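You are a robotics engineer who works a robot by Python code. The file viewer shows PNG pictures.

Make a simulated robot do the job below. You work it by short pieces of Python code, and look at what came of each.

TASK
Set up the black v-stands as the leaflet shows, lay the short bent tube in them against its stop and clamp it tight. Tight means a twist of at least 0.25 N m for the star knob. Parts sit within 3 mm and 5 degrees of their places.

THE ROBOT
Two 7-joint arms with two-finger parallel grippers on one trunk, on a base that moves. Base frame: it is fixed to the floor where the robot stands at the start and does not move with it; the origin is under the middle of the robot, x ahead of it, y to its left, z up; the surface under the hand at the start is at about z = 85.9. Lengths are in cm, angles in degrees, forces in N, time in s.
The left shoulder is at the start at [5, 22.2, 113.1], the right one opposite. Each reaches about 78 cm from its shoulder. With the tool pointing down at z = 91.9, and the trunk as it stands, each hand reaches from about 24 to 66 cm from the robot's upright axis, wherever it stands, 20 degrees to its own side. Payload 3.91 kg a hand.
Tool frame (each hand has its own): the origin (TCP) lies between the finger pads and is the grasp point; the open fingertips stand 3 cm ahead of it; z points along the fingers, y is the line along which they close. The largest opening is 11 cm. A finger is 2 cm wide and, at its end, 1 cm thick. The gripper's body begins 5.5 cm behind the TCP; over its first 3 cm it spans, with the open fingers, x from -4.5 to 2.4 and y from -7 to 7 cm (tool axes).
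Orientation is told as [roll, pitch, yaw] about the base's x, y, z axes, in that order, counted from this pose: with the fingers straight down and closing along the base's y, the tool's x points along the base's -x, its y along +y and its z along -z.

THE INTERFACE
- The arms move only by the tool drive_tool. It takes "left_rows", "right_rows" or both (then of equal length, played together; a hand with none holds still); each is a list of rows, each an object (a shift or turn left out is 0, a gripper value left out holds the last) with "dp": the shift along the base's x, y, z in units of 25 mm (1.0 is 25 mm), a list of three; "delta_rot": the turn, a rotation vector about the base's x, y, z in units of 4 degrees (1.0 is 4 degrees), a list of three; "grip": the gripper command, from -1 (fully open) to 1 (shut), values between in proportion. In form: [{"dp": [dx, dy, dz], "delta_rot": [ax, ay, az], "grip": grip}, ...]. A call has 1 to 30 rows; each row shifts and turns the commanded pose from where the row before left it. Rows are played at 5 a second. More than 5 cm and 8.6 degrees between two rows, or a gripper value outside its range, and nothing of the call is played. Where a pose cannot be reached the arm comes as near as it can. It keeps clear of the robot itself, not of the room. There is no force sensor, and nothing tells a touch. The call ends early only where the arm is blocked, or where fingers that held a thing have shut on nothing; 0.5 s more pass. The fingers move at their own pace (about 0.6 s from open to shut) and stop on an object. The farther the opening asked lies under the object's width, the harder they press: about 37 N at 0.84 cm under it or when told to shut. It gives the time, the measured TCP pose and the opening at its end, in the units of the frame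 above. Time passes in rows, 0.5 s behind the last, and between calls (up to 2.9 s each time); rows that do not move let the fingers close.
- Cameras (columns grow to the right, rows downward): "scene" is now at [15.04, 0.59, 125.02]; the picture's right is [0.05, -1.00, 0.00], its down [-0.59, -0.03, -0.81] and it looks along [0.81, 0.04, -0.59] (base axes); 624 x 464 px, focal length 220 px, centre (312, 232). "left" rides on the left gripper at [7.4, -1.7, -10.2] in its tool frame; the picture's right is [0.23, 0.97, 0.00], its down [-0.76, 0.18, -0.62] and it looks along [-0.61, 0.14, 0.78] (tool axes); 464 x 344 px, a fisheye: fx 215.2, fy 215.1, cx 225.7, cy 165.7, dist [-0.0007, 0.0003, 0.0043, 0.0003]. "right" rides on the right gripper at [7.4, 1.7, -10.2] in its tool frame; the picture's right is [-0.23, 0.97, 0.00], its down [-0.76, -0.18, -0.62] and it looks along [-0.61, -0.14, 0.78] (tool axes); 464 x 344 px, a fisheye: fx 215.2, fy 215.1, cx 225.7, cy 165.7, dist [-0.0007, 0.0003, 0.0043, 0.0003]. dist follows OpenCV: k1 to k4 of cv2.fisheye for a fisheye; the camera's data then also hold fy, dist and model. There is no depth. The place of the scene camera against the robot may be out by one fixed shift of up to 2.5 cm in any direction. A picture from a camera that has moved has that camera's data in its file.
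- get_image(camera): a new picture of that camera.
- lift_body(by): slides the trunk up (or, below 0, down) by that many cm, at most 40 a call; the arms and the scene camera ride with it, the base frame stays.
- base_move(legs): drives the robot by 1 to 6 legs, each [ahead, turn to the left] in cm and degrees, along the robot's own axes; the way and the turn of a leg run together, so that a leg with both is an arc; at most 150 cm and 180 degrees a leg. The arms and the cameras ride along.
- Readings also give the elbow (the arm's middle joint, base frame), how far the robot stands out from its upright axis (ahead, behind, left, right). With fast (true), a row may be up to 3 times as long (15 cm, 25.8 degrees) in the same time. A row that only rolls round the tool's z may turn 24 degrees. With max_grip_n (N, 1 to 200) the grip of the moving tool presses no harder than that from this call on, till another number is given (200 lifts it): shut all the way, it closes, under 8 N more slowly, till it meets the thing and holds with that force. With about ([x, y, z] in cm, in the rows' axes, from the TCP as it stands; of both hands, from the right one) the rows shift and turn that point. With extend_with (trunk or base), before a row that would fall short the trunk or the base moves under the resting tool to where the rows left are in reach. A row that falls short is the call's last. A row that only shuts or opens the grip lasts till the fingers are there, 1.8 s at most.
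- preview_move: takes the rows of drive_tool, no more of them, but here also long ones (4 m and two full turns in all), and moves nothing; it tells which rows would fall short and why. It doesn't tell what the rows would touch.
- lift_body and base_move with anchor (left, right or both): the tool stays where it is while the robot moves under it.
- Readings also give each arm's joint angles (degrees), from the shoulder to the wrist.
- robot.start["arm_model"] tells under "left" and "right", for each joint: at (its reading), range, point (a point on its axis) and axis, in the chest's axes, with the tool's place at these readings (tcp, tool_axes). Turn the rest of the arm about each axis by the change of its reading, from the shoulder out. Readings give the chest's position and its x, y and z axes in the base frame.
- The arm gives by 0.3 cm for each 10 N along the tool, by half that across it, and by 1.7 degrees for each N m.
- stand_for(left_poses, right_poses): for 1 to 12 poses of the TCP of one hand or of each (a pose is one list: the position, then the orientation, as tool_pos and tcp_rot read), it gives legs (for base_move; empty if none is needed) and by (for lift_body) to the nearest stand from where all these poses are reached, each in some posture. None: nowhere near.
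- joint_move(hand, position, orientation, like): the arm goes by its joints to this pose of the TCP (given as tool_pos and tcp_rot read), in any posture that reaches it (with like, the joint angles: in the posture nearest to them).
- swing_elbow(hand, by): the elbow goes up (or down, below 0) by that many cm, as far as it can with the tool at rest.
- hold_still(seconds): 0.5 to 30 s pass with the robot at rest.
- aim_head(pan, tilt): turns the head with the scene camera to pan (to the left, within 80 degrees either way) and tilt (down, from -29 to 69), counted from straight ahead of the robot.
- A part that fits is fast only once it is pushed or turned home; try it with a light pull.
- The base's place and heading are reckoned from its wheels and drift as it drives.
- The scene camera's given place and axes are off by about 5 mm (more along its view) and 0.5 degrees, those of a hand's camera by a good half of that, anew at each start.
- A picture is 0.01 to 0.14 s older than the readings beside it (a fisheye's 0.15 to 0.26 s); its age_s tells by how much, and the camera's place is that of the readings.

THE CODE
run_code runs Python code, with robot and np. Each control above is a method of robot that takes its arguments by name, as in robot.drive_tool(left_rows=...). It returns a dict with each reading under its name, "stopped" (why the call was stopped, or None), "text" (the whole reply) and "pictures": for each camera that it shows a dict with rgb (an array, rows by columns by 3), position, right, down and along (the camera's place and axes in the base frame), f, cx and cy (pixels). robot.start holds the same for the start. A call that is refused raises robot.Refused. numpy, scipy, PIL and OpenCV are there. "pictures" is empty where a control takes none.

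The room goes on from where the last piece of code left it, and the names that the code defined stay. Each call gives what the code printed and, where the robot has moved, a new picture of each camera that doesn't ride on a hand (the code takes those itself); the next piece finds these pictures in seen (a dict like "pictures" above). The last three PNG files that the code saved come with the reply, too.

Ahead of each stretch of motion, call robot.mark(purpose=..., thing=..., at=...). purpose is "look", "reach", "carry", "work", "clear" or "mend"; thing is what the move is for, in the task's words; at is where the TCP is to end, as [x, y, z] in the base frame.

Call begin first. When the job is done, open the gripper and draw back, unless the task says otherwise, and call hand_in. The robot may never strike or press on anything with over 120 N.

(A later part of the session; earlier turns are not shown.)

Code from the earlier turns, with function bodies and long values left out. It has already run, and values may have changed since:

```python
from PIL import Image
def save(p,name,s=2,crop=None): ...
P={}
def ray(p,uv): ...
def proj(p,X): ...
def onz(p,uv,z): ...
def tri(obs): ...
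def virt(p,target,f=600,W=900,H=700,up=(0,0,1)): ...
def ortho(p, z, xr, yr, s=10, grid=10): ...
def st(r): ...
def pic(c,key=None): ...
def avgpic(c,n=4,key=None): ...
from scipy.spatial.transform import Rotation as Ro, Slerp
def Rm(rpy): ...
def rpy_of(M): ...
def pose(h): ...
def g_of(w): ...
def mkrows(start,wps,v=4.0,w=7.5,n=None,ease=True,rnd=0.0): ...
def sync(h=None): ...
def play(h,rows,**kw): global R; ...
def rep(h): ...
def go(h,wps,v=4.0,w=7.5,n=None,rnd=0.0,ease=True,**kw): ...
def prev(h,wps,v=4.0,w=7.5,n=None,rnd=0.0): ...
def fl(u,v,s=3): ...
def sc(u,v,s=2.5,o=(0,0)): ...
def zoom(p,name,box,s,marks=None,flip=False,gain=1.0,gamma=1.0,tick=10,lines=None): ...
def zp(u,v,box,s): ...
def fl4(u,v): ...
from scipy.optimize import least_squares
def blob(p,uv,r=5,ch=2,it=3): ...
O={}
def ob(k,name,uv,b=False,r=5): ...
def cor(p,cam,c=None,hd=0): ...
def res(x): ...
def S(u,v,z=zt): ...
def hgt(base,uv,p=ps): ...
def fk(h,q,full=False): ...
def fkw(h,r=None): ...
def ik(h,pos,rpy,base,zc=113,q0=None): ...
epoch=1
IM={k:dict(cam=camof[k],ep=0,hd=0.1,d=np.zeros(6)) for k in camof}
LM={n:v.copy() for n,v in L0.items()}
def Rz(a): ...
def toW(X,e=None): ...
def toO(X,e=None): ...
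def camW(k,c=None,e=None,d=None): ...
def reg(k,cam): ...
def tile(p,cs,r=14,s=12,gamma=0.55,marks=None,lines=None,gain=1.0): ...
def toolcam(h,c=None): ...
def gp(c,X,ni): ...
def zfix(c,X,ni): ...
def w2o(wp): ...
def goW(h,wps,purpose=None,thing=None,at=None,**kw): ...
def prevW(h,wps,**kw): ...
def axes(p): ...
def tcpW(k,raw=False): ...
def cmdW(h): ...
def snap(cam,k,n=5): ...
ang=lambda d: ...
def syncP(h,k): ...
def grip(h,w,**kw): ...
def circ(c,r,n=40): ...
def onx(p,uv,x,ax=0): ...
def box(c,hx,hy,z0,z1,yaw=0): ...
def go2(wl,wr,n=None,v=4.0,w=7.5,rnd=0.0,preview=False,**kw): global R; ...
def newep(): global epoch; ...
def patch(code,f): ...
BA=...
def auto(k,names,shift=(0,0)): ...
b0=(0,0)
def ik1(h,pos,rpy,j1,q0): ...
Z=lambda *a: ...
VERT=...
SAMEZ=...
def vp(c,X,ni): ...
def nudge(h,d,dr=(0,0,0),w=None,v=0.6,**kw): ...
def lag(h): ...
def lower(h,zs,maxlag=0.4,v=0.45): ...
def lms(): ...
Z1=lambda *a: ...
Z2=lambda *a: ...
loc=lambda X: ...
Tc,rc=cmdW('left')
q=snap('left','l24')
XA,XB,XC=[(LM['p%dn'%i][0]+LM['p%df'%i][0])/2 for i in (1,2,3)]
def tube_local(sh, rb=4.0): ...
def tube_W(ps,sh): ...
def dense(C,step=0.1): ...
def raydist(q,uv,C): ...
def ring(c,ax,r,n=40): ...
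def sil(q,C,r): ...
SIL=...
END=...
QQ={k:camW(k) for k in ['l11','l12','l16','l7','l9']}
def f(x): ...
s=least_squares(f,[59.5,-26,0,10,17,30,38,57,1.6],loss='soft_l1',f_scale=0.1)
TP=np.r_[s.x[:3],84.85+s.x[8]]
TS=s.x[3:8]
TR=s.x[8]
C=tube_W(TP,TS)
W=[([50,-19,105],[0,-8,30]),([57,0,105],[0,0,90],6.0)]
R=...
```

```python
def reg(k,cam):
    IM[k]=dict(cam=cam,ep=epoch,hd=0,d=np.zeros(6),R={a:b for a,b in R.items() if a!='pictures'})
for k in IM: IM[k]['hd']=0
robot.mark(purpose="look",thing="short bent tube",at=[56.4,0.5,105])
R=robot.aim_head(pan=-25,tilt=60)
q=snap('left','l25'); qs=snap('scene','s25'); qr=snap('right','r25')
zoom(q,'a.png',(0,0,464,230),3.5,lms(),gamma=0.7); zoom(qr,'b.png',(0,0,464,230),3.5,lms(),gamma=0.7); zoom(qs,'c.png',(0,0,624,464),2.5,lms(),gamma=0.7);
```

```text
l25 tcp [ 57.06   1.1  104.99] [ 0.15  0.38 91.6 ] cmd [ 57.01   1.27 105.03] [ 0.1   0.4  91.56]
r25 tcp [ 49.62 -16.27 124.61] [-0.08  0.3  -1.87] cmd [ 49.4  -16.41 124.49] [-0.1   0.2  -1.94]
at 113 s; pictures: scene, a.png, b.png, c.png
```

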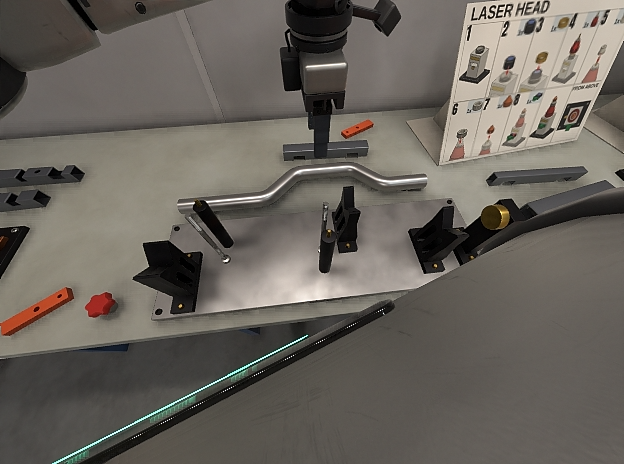

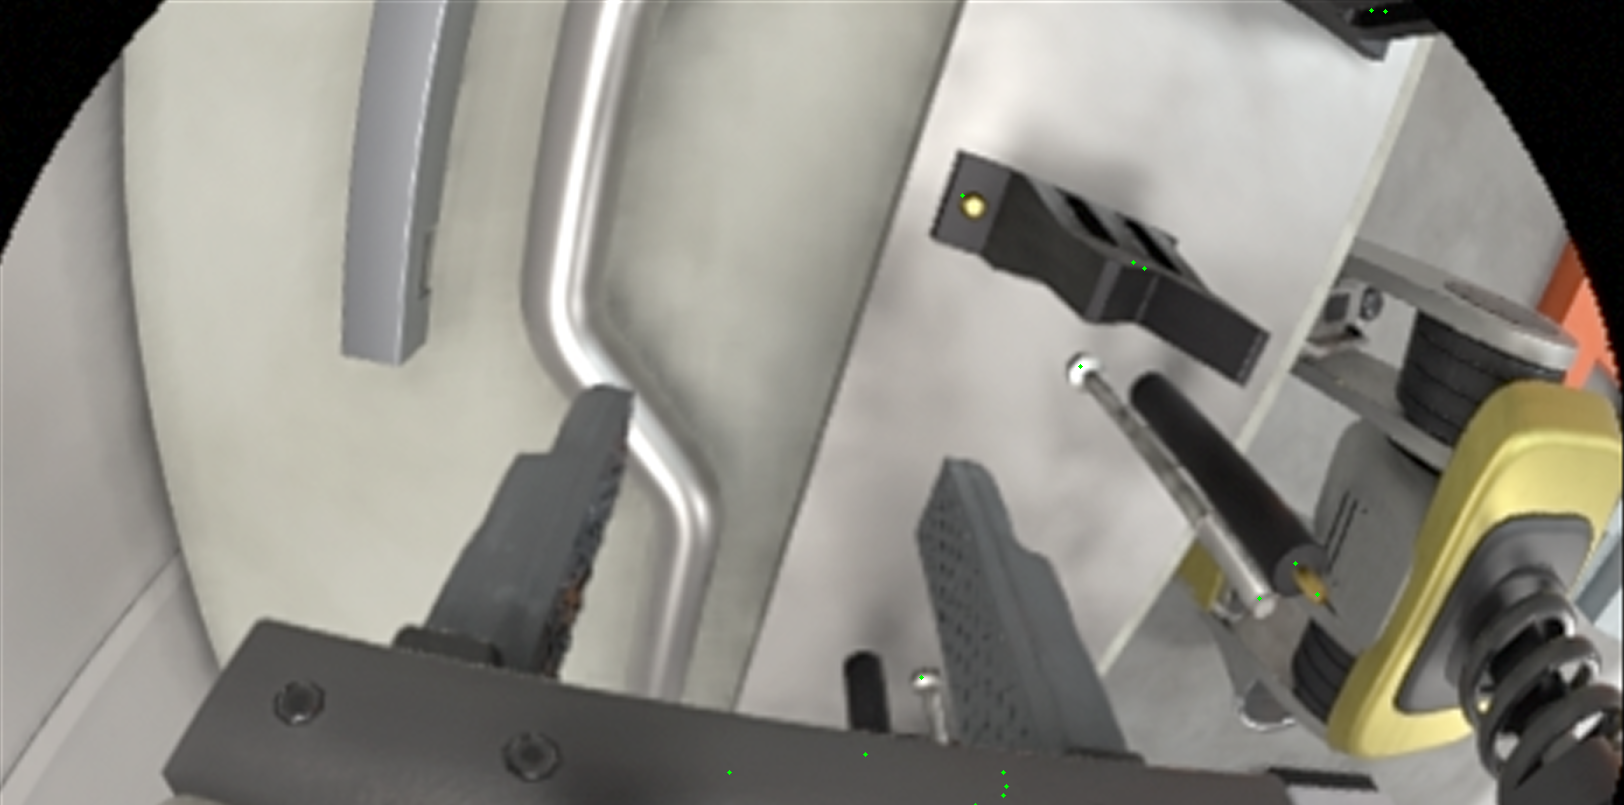

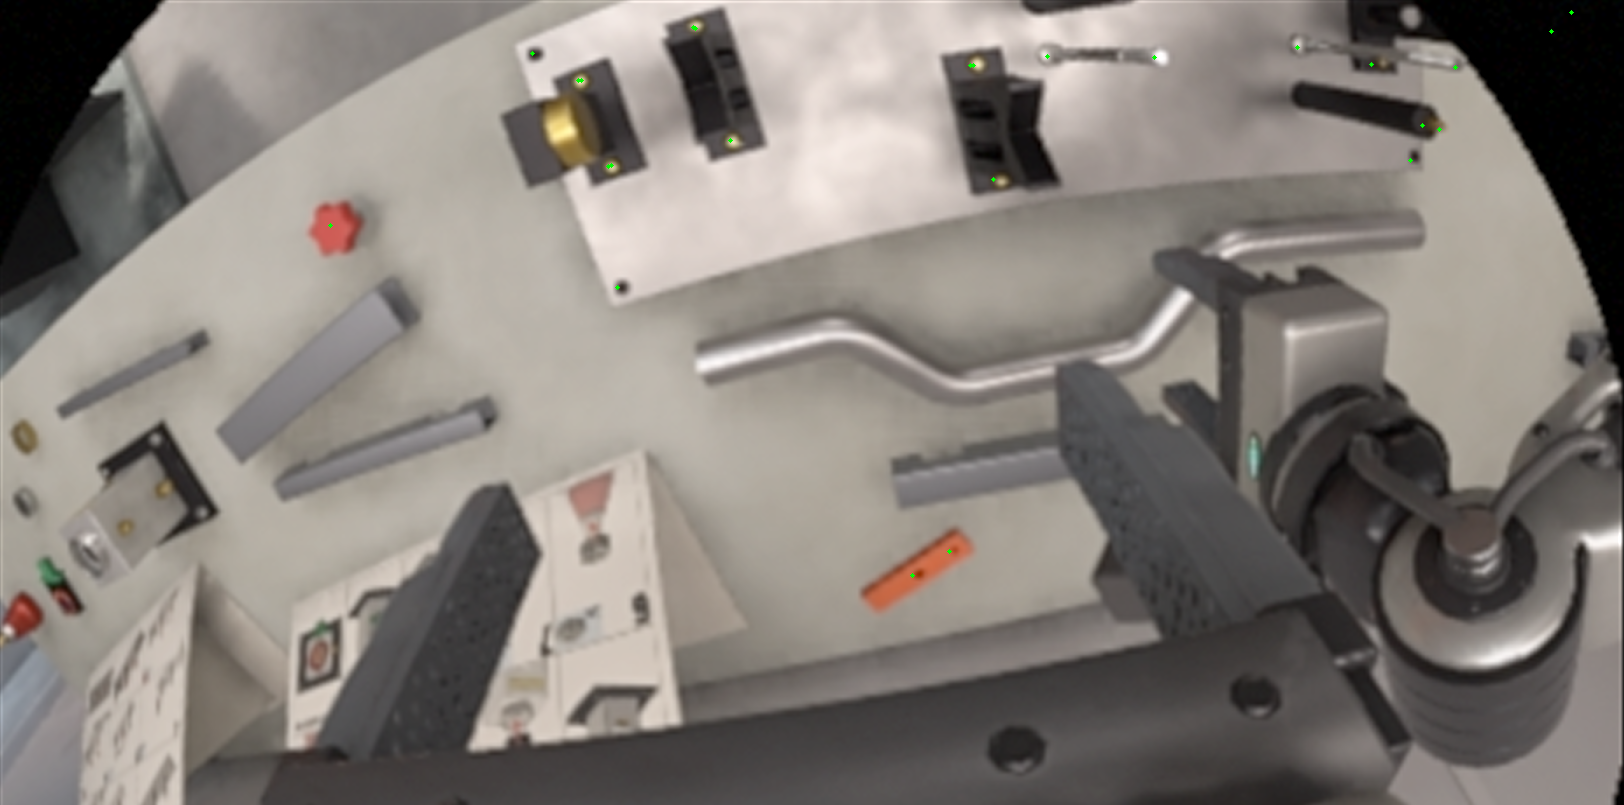

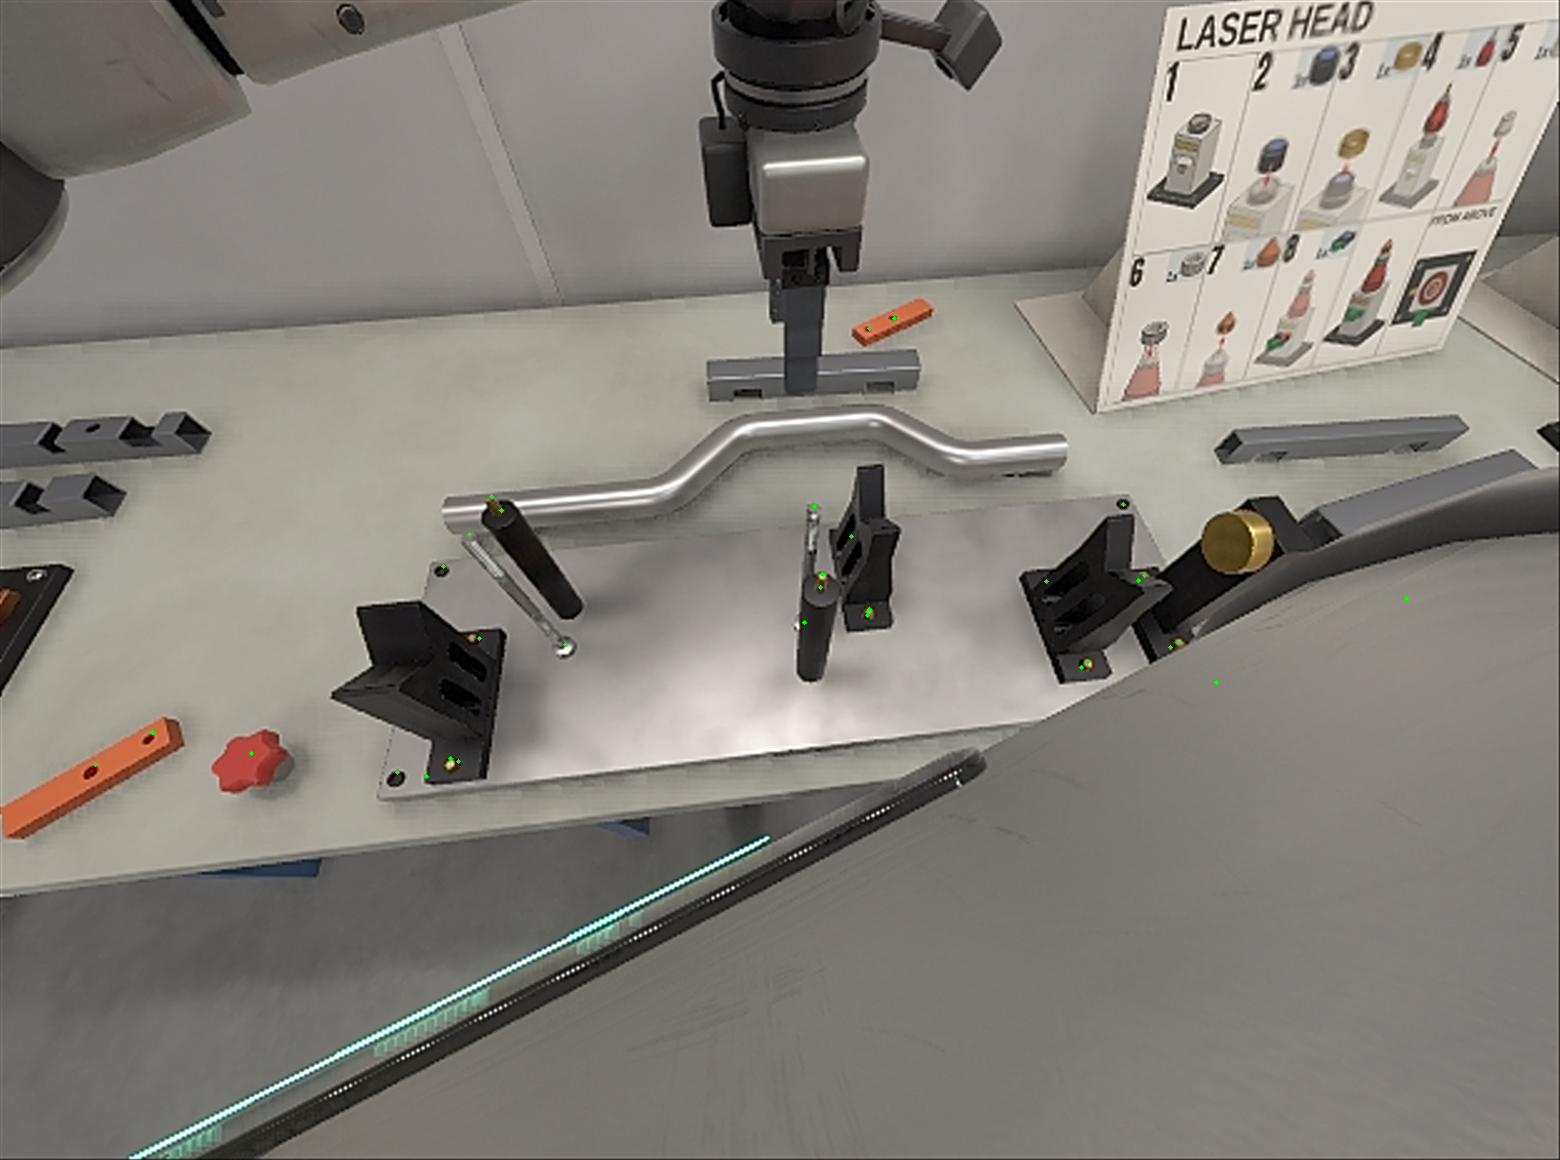

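```python
VERT.append(('p2f','tp2f')); SAMEZ+= [('tp3n','tp2f'),('tp3n','tp2n'),('tp3n','tp4n'),('tp3n','tp4f')]
def obs(k,s,o=(0,0),**d):
    for n,uv in d.items(): ob(k,n,zp(*uv,o,s))
obs('l25',3.5,tp2f=(974,206),stud2b=(1083,368),stud2t=(1264,606),heel2t=(1324,600),post2t=(1299,570),stud1b=(925,680))
auto('r25',['sFR','sBR','sBL']); obs('r25',3.5,tp4n=(580,80),tp4f=(612,168),tp3n=(696,26),tp3f=(733,141),tp2n=(978,64),tp2f=(1002,181),stud2b=(1049,54),stud2t=(1161,57),stud1b=(1301,44),k2=(334,229),st2e=(953,550),st2h=(917,575))
auto('s25',['sFL','sBL','sBR']); obs('s25',2.5,st1e=(149,739),st1h=(91,772),k1=(247,761),stud1b=(564,648),tp3n=(1088,665),tp1=(449,764))
BA()
SIL['l25']=[zp(u,v,b0,3.5) for u,v in [(563,20),(640,20),(524,270),(603,270),(560,383),(650,362),(622,680),(684,680),(643,580),(707,580)]]
SIL['r25']=[zp(u,v,b0,3.5) for u,v in [(720,341),(730,378),(1020,367),(1020,399),(1380,211),(1380,245)]]
QQ={k:camW(k) for k in ['l11','l12','l16','l7','l9','l25','r25']}
def shp(x): return [x[0],x[0]+XB-XC,x[1],x[1]+XB-XA,x[2]]
def f(x):
    C=tube_W([*x[:3],84.85+x[6]],shp(x[3:6])); r=[raydist(QQ[k],SIL[k],C)-x[6] for k in SIL]
    for k,uv,i in END:
        g=ring(C[i],C[1]-C[0],x[6]); r.append(raydist(QQ[k],uv,g[g[:,2]>84.85+x[6]]))
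    return np.concatenate(r)
s=least_squares(f,[59.46,-25.3,-0.3,10.56,30.3,56.4,1.6],loss='soft_l1',f_scale=0.1); print(s.x,s.fun); TP=np.r_[s.x[:3],84.85+s.x[6]]; TS=shp(s.x[3:6]); TR=s.x[6]
C=tube_W(TP,TS); D=dense(tube_local(TS)); print('com',D.mean(0))
gl=np.array([(XA+XB)/2-XC+0.9,(TS[2]+TS[3])/2-0.9,0]); G=Rz(TP[2])@gl+[TP[0],TP[1],88.25]; print(gl,G)
zoom(QQ['l25'],'a.png',(90,0,300,210),4,lines=sil(QQ['l25'],C,TR)); zoom(QQ['r25'],'b.png',(180,40,420,130),6,lines=sil(QQ['r25'],C,TR))
syncP('left','l25'); ry=[0,0,135+TP[2]]
Gp=np.array([XC,-24.19,0])+gl
t=prevW('left',[(G+[0,0,8],ry),(G,ry),(G+[0,0,10],ry),(G+[-3,0,18.5],ry),(Gp+[0,0.8,106.8],[0,0,135]),(Gp+[0,0.8,99.3],[0,0,135])])
```

```text
sFR [0.7 0.2]; sBR [ 1.1 -0. ]; sBL [ 1.  -1.2]; 
sFL [-0.9  2.3]; sBL [-1.   1.4]; sBR [0.2 4.2]; 
cost 94.1 648 {'scene': array([ 0.53, -0.34,  0.5 , -0.45, -0.25, -0.03, -0.8 ,  0.28, -0.88]), 'left': array([ 0.05, -0.03,  0.5 ,  0.03,  0.31, -0.08]), 'right': array([0.17, 0.05, 0.51, 0.07, 0.17, 0.09])} EP [ 0.72  0.61 -0.12] d r25 [-0.07 -0.04 -0.04 -0.08  0.04 -0.12] zplate 86.7
 out s25 sBR [-0.1  -2.53]
[ 59.55 -25.34  -0.08  10.68  30.27  56.5    1.53] [ 0.11  0.36  0.06 -0.11  0.08 -0.03  0.07 -0.03 -0.22  0.1   0.1   0.05 -0.14 -0.31 -0.07  0.03 -0.09  0.01  0.09  0.02 -0.15  0.03  0.14  0.02  0.05 -0.44
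 -0.06  0.1  -0.07  0.47  0.16  0.11 -0.07  0.05 -0.31 -0.11 -1.13  0.29  0.04 -0.47  0.01  0.01  0.    0.01  0.05  0.06]
com [ 1.8  27.97  0.  ]
[ 3.39 32.88  0.  ] [62.99  7.53 88.25]
20 rows: every row is in reach
at 113 s; pictures: scene, a.png, b.png
```

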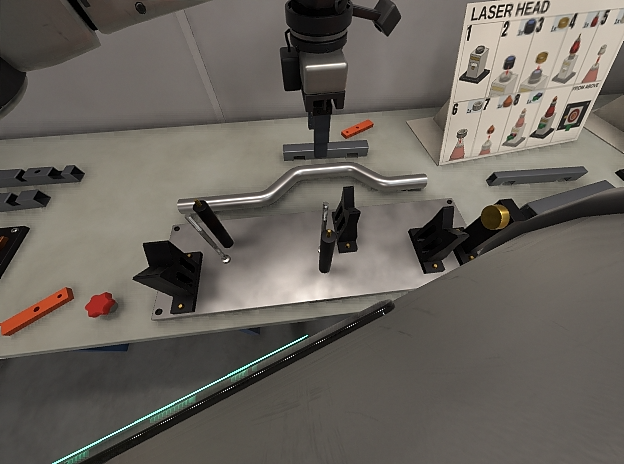

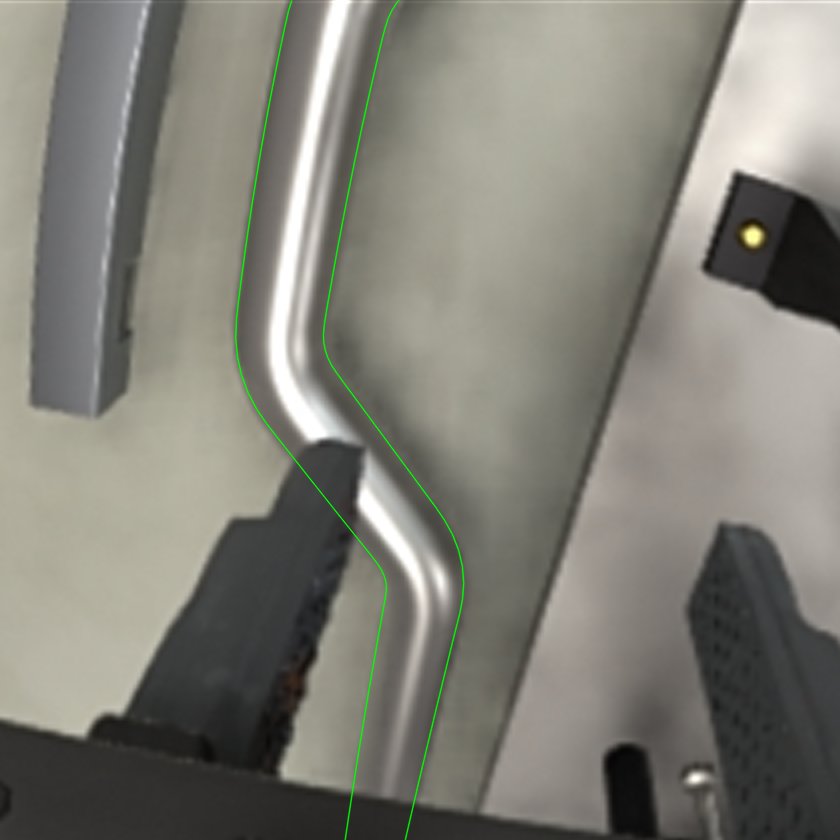

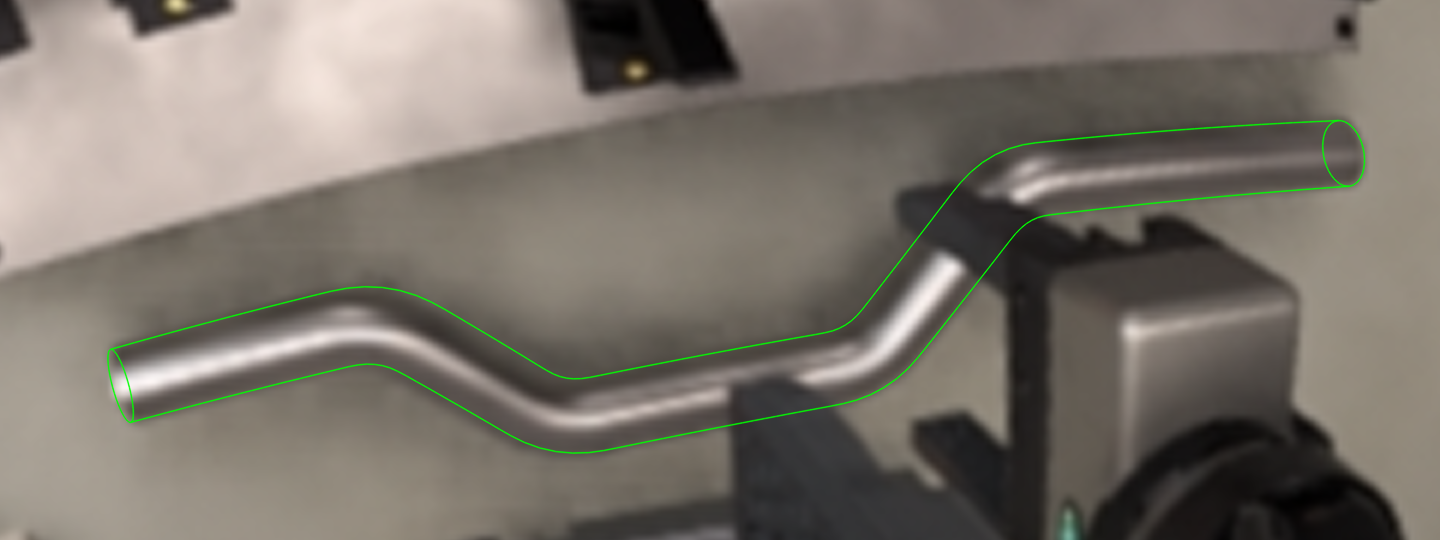

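```python
del O[('s25','sBR')]; BA(False)
goW('left',[(G+[0,0,7],ry),(G,ry,5.5)],'reach','short bent tube',v=3.2,rnd=0.6); print(R['left_elbow'])
q=snap('left','l26')
zoom(q,'a.png',(60,0,460,230),3.5,lms(),lines=sil(q,C,TR),gamma=0.8);
```

```text
t 115.4 left [62.24, 6.94, 88.26] [0.0, -0.1, 135.1] open 5.51 err [-0.02 -0.07  0.01] q [77.9, -17.3, -99.0, 45.1, -94.4, 78.2, 0.6] trunk [-43.7, 4.6]
[41.18, 25.89, 113.24]
l26 tcp [62.94  7.67 88.26] [  0.16  -0.15 135.  ] cmd [62.99  7.53 88.25] [  0.     0.   134.92]
at 115 s; pictures: scene, a.png
```

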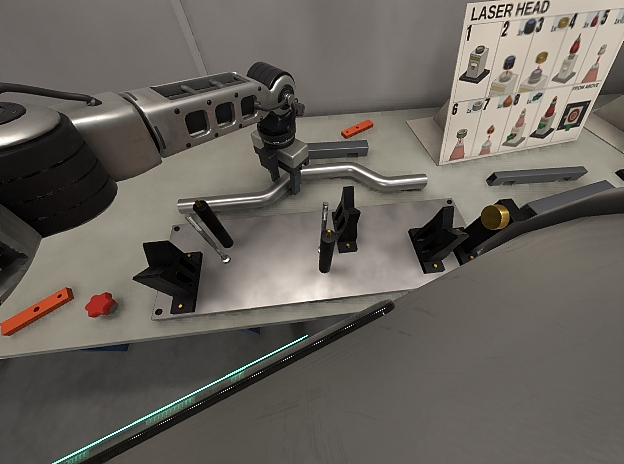

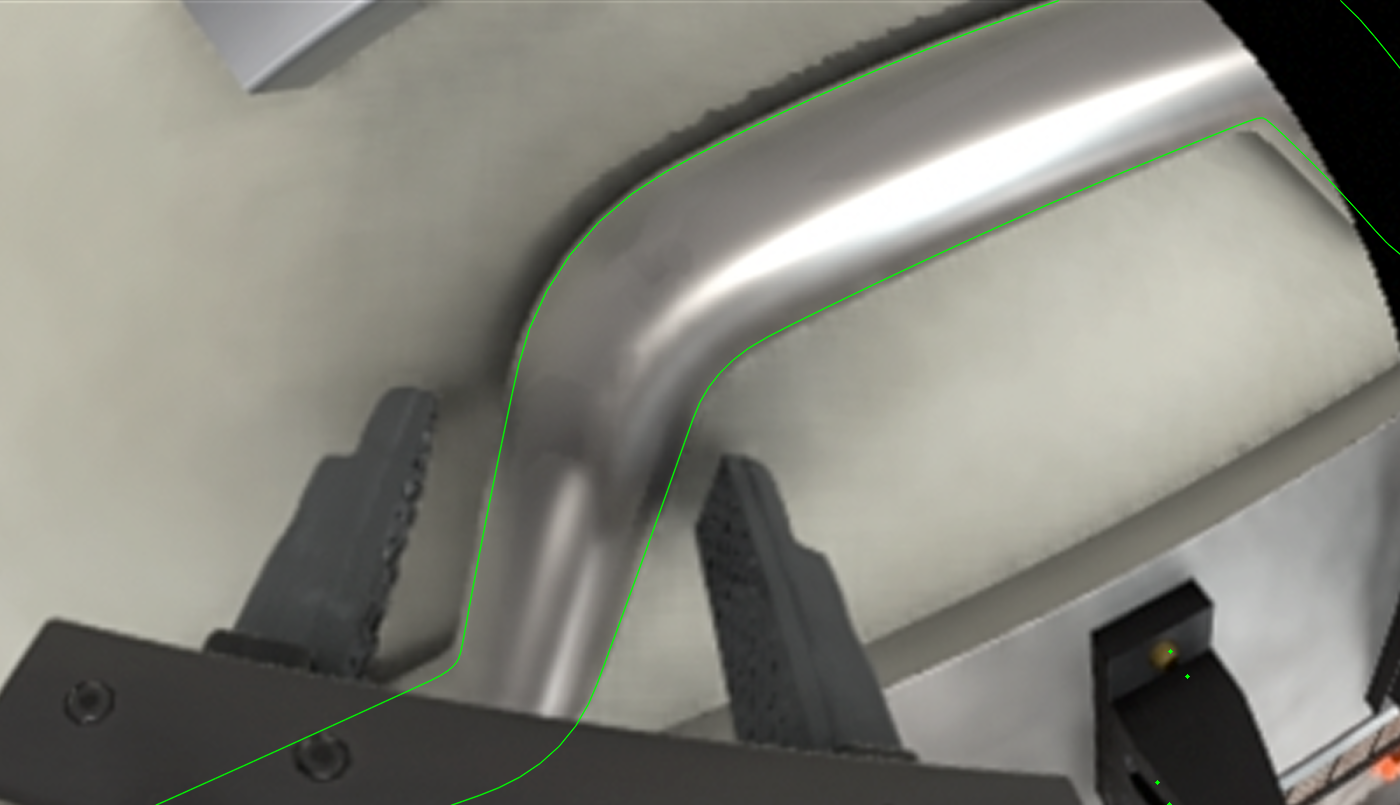

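```python
grip('left',0)
q=snap('left','l27'); qr=snap('right','r27')
goW('left',[(G+[0,0,6],ry)],'carry','short bent tube',at=Gp+[0,0,99.3],v=2)
```

```text
t 116.3 left [62.23, 6.93, 88.25] [0.1, -0.1, 135.1] open 3.34 err [-0.03 -0.08  0.  ] q [77.9, -17.3, -99.0, 45.1, -94.4, 78.2, 0.6] trunk [-43.7, 4.6]
l27 tcp [62.93  7.66 88.26] [  0.19  -0.15 134.99] cmd [62.99  7.53 88.25] [  0.     0.   134.92]
r27 tcp [ 49.64 -16.43 124.61] [-0.08  0.3  -2.22] cmd [ 49.42 -16.56 124.49] [-0.1  0.2 -2.3]
t 117.6 left [62.06, 7.05, 94.24] [-0.5, -0.5, 135.2] open 3.35 err [-0.2   0.04 -0.01] q [84.7, -15.0, -95.7, 51.4, -91.8, 83.9, 3.7] trunk [-43.7, 4.6]
at 118 s; pictures: scene
```

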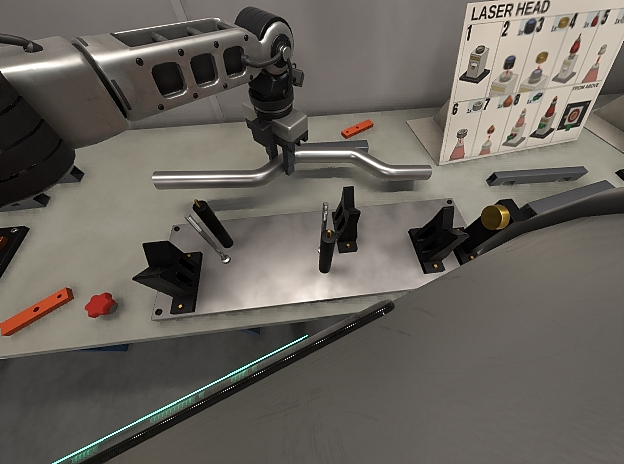

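```python
q=snap('left','l28'); qr=snap('right','r28'); qs=snap('scene','s28')
auto('r28',['sFR','sBR']); auto('s28',['sFL','sBL']); BA(False); qr=camW('r28'); qs=camW('s28')
C2=C+[0,0,6]
Image.fromarray(np.vstack([zoom(camW('l27'),None,(60,0,460,230),2.5,lines=sil(camW('l27'),C,1.6),gamma=0.8),zoom(q,None,(60,0,460,230),2.5,lines=sil(q,C2,1.6),gamma=0.8)])).save('a.png')
zoom(qr,'b.png',(130,0,464,180),4,lines=sil(qr,C2,1.6)); zoom(qs,'c.png',(130,90,480,260),4,lines=sil(qs,C2,1.6));
```

```text
l28 tcp [62.84  7.71 94.32] [ -0.47  -0.61 135.04] cmd [62.99  7.53 94.25] [  0.     0.   134.92]
r28 tcp [ 49.68 -16.52 124.63] [-0.08  0.25 -2.25] cmd [ 49.42 -16.56 124.49] [-0.1  0.2 -2.3]
sFR [0.1 0.5]; sBR [0.1 0.5]; 
sFL [0.1 0.1]; sBL [0.1 0.1];
at 118 s; pictures: a.png, b.png, c.png
```

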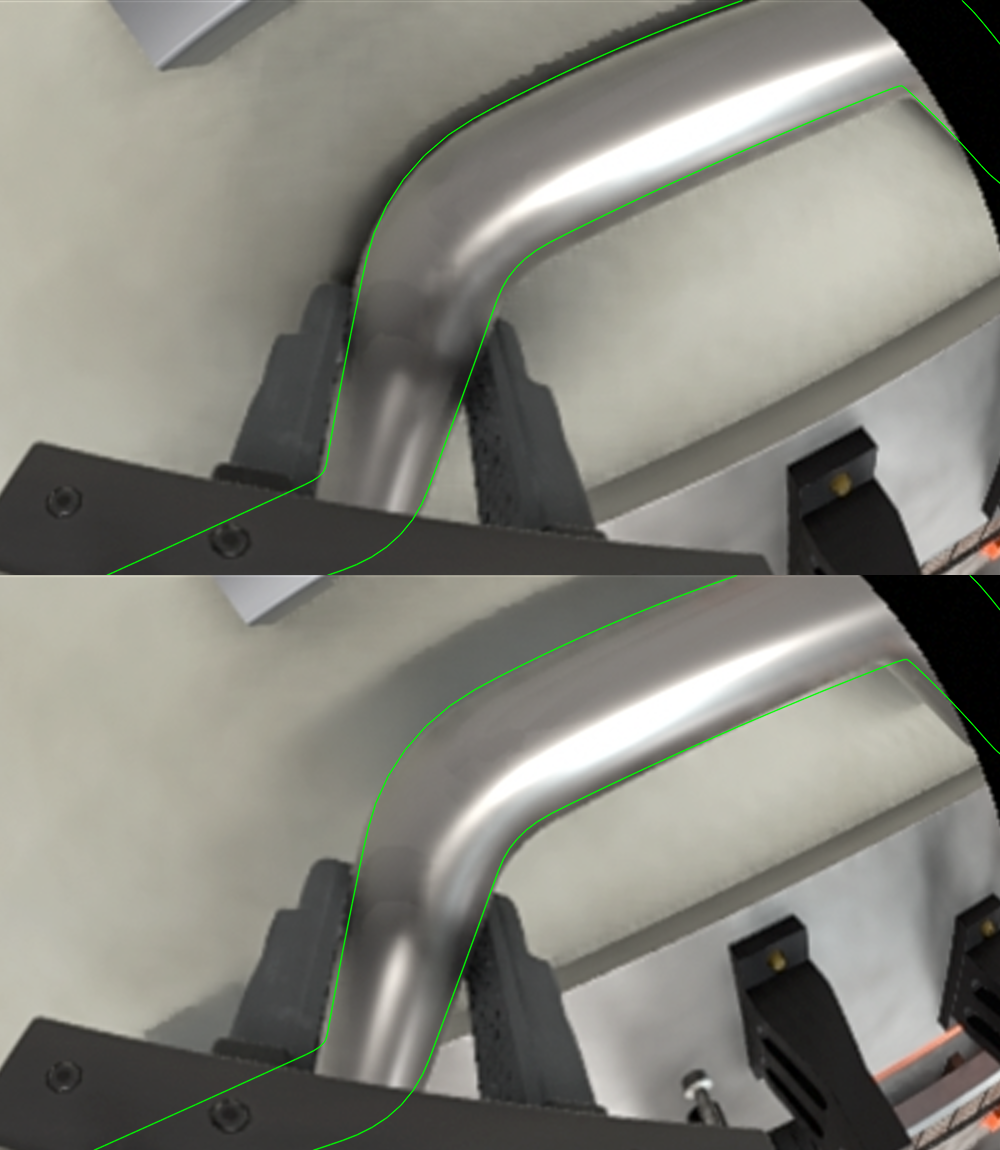

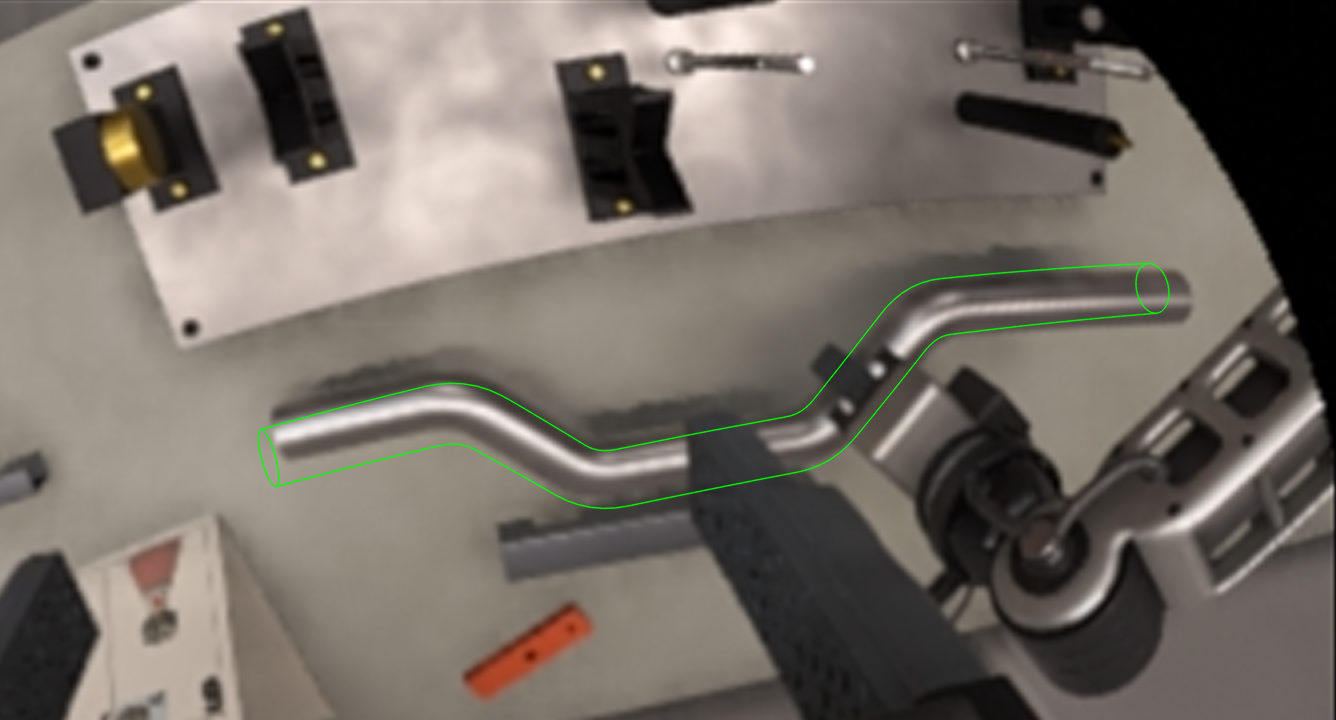

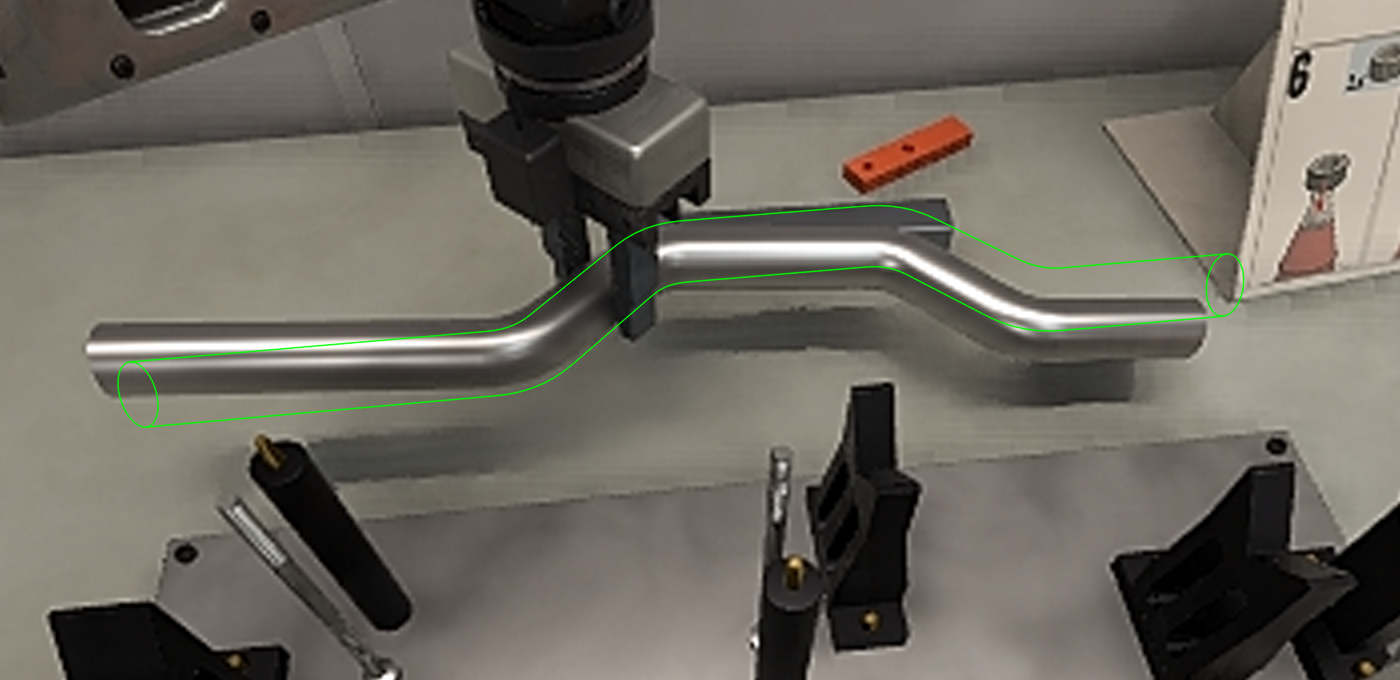

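```python
def tube6(x): return (tube_local(TS)-gl)@Ro.from_rotvec(x[3:],degrees=True).as_matrix().T+x[:3]
def fit6(ob_,ends,x0,pri=None,r=1.6):
    Q={k:camW(k) for k in list(ob_)+[e[0] for e in ends]}
    def f(x):
        C=tube6(x); res=[raydist(Q[k],ob_[k],C)-r for k in ob_]
        for k,uv,i in ends:
            g=ring(C[i],C[1]-C[0],r); res.append(raydist(Q[k],uv,g[g[:,2]>C[i][2]]))
        if pri is not None: res.append((x-x0)*pri)
        return np.concatenate(res)
    s=least_squares(f,x0,loss='soft_l1',f_scale=0.1); print('fit',s.x,'res',s.fun); return s.x
ZZ=lambda o,s,*a: [zp(u,v,o,s) for u,v in a]
x28=fit6({'s28':ZZ((130,90),4,(150,323),(150,396),(450,318),(450,389),(760,228),(760,288),(1100,300),(1100,359),(1170,299),(1170,358)),
          'r28':ZZ((130,0),4,(320,398),(330,452),(1140,270),(1140,322),(650,438),(650,495)),
          'l28':ZZ((60,0),2.5,(650,768-575),(800,697-575),(550,660-575),(355,340),(462,380))},
         [('s28',ZZ((130,90),4,(86,348)),-1),('s28',ZZ((130,90),4,(1207,322)),0),('r28',ZZ((130,0),4,(1192,298)),-1)],np.array([62.9,7.6,92.5,5,0,0]))
C6=tube6(x28); print(C6[0],C6[-1])
R=robot.hold_still(seconds=1.0); rep('left')
q=snap('left','l29'); qs=snap('scene','s29')
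a=zoom(camW('s28'),None,(130,130,480,220),4,lines=sil(camW('s28'),C6,1.6)); qq=dict(camW('s28')); qq['rgb']=P['s29']['rgb']
Image.fromarray(np.vstack([a,zoom(qq,None,(130,130,480,220),4,lines=sil(qq,C6,1.6))])).save('a.png')
```

```text
fit [62.83  7.56 92.78  6.34 -3.3   0.4 ] res [ 0.14  0.    0.21  0.01 -0.37  0.34  0.01  0.    0.02  0.03 -0.07 -0.01 -0.01 -0.07 -0.16  0.14  0.07  0.22 -0.12 -0.06 -0.31  0.02  0.1   0.25]
[ 59.77 -25.13  88.96] [58.18 31.02 95.12]
t 118.6 left [62.14, 7.23, 94.13] [0.0, 0.0, 135.3] open 3.34 err [-0.12  0.22 -0.12] q [84.5, -14.5, -95.5, 51.9, -91.7, 83.4, 3.7] trunk [-43.7, 4.6]
l29 tcp [62.92  7.74 94.06] [  0.1   -0.02 135.06] cmd [62.97  7.54 94.25] [  0.     0.   134.91]
at 119 s; pictures: scene, a.png
```

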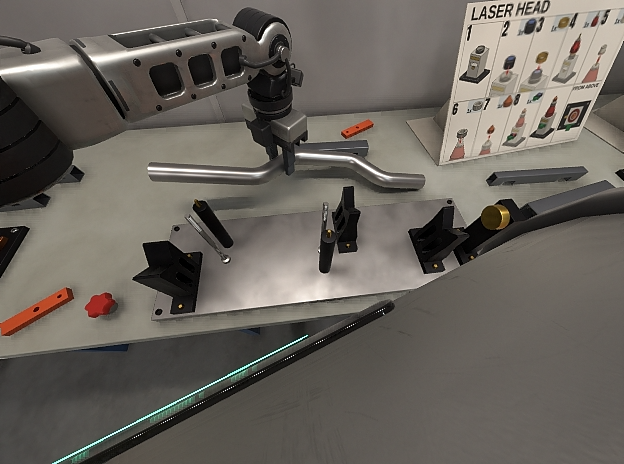

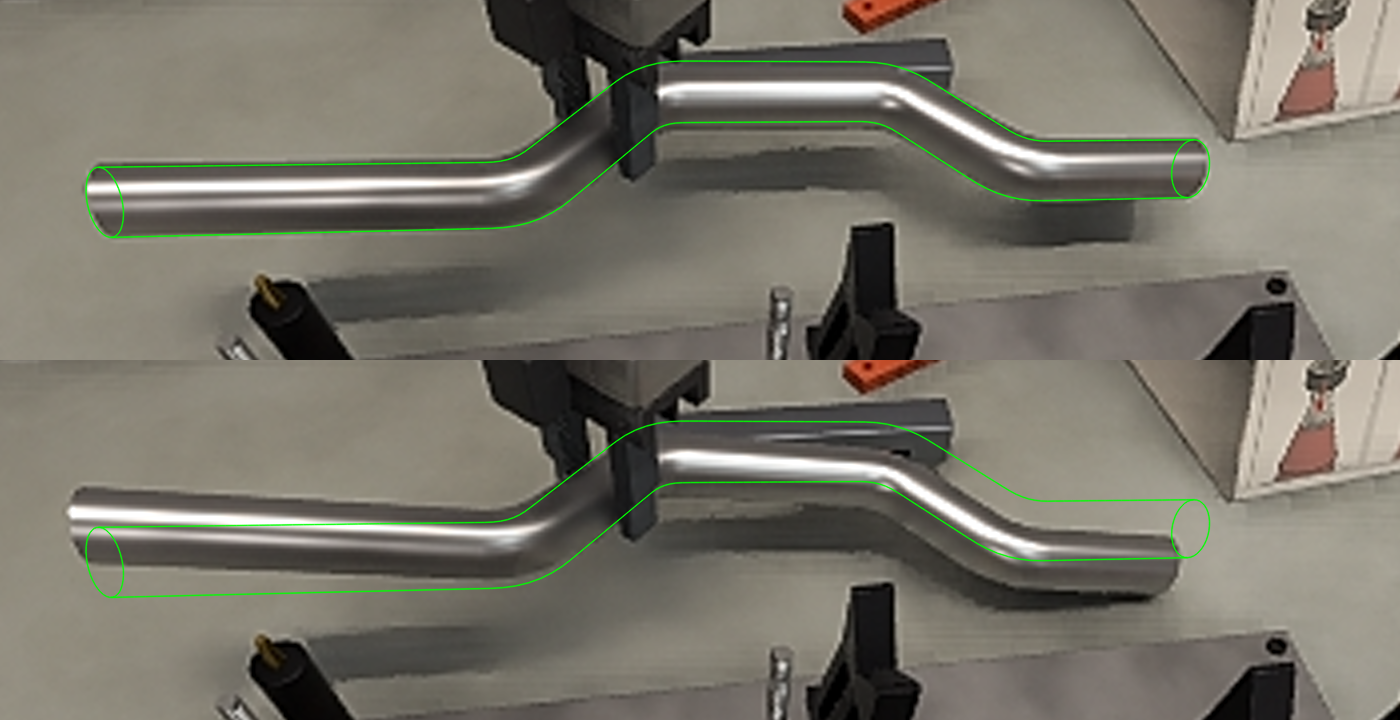

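```python
syncP('right','r28')
wl=[(G,ry)]; wr=[([57,-22,110],[0,0,-60],5.5),([59.5,-22.9,96],[0,0,-90],5.5)]
robot.mark(purpose='mend',thing='short bent tube',at=[58.8,-23.5,88.3])
t=go2(wl,wr,rnd=1,preview=True)
if t.startswith('every'):
    go2(wl,wr,rnd=1); print(R['right_elbow'])
```

```text
13 every row is in reach
t 121.6 left [62.29, 7.07, 88.38] [0.1, 0.0, 135.2] open 3.34 err [0.01 0.06 0.13] q [78.1, -17.0, -99.1, 45.6, -94.3, 78.0, 0.7] trunk [-43.7, 4.6]
t 121.6 right [58.76, -23.58, 95.63] [0.1, -0.3, -90.1] open 5.55 err [-0.15 -0.14 -0.37] q [126.9, 89.5, -136.8, 116.5, -94.4, 81.2, -44.4] trunk [-43.7, 4.6]
[37.5, -42.55, 119.15]
at 122 s; pictures: scene
```

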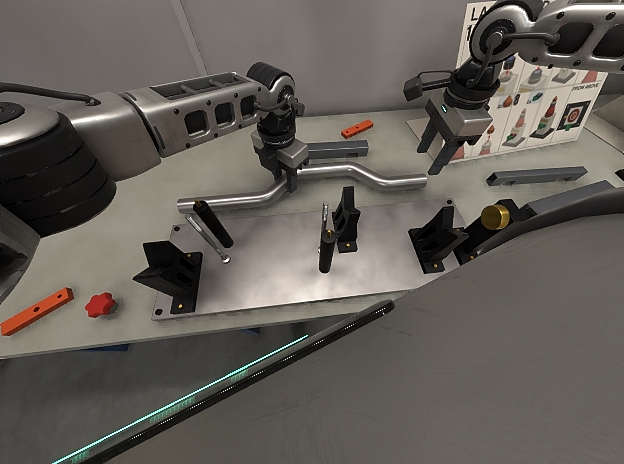

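```python
q=snap('left','l30'); qr=snap('right','r30'); qs=snap('scene','s30')
zoom(qr,'a.png',(0,0,464,240),3.5,lms(),lines=sil(qr,C,1.6),gamma=0.8); zoom(qs,'b.png',(130,90,480,260),4,lines=sil(qs,C,1.6));zoom(q,'c.png',(60,0,460,230),2.5,lines=sil(q,C,1.6),gamma=0.8);
```

```text
l30 tcp [63.01  7.59 88.33] [  0.1    0.1  134.92] cmd [62.99  7.53 88.25] [  0.     0.   134.92]
r30 tcp [ 59.39 -23.03  95.9 ] [ -0.    -0.34 -90.17] cmd [ 59.5 -22.9  96. ] [  0.   0. -90.]
at 122 s; pictures: a.png, b.png, c.png
```

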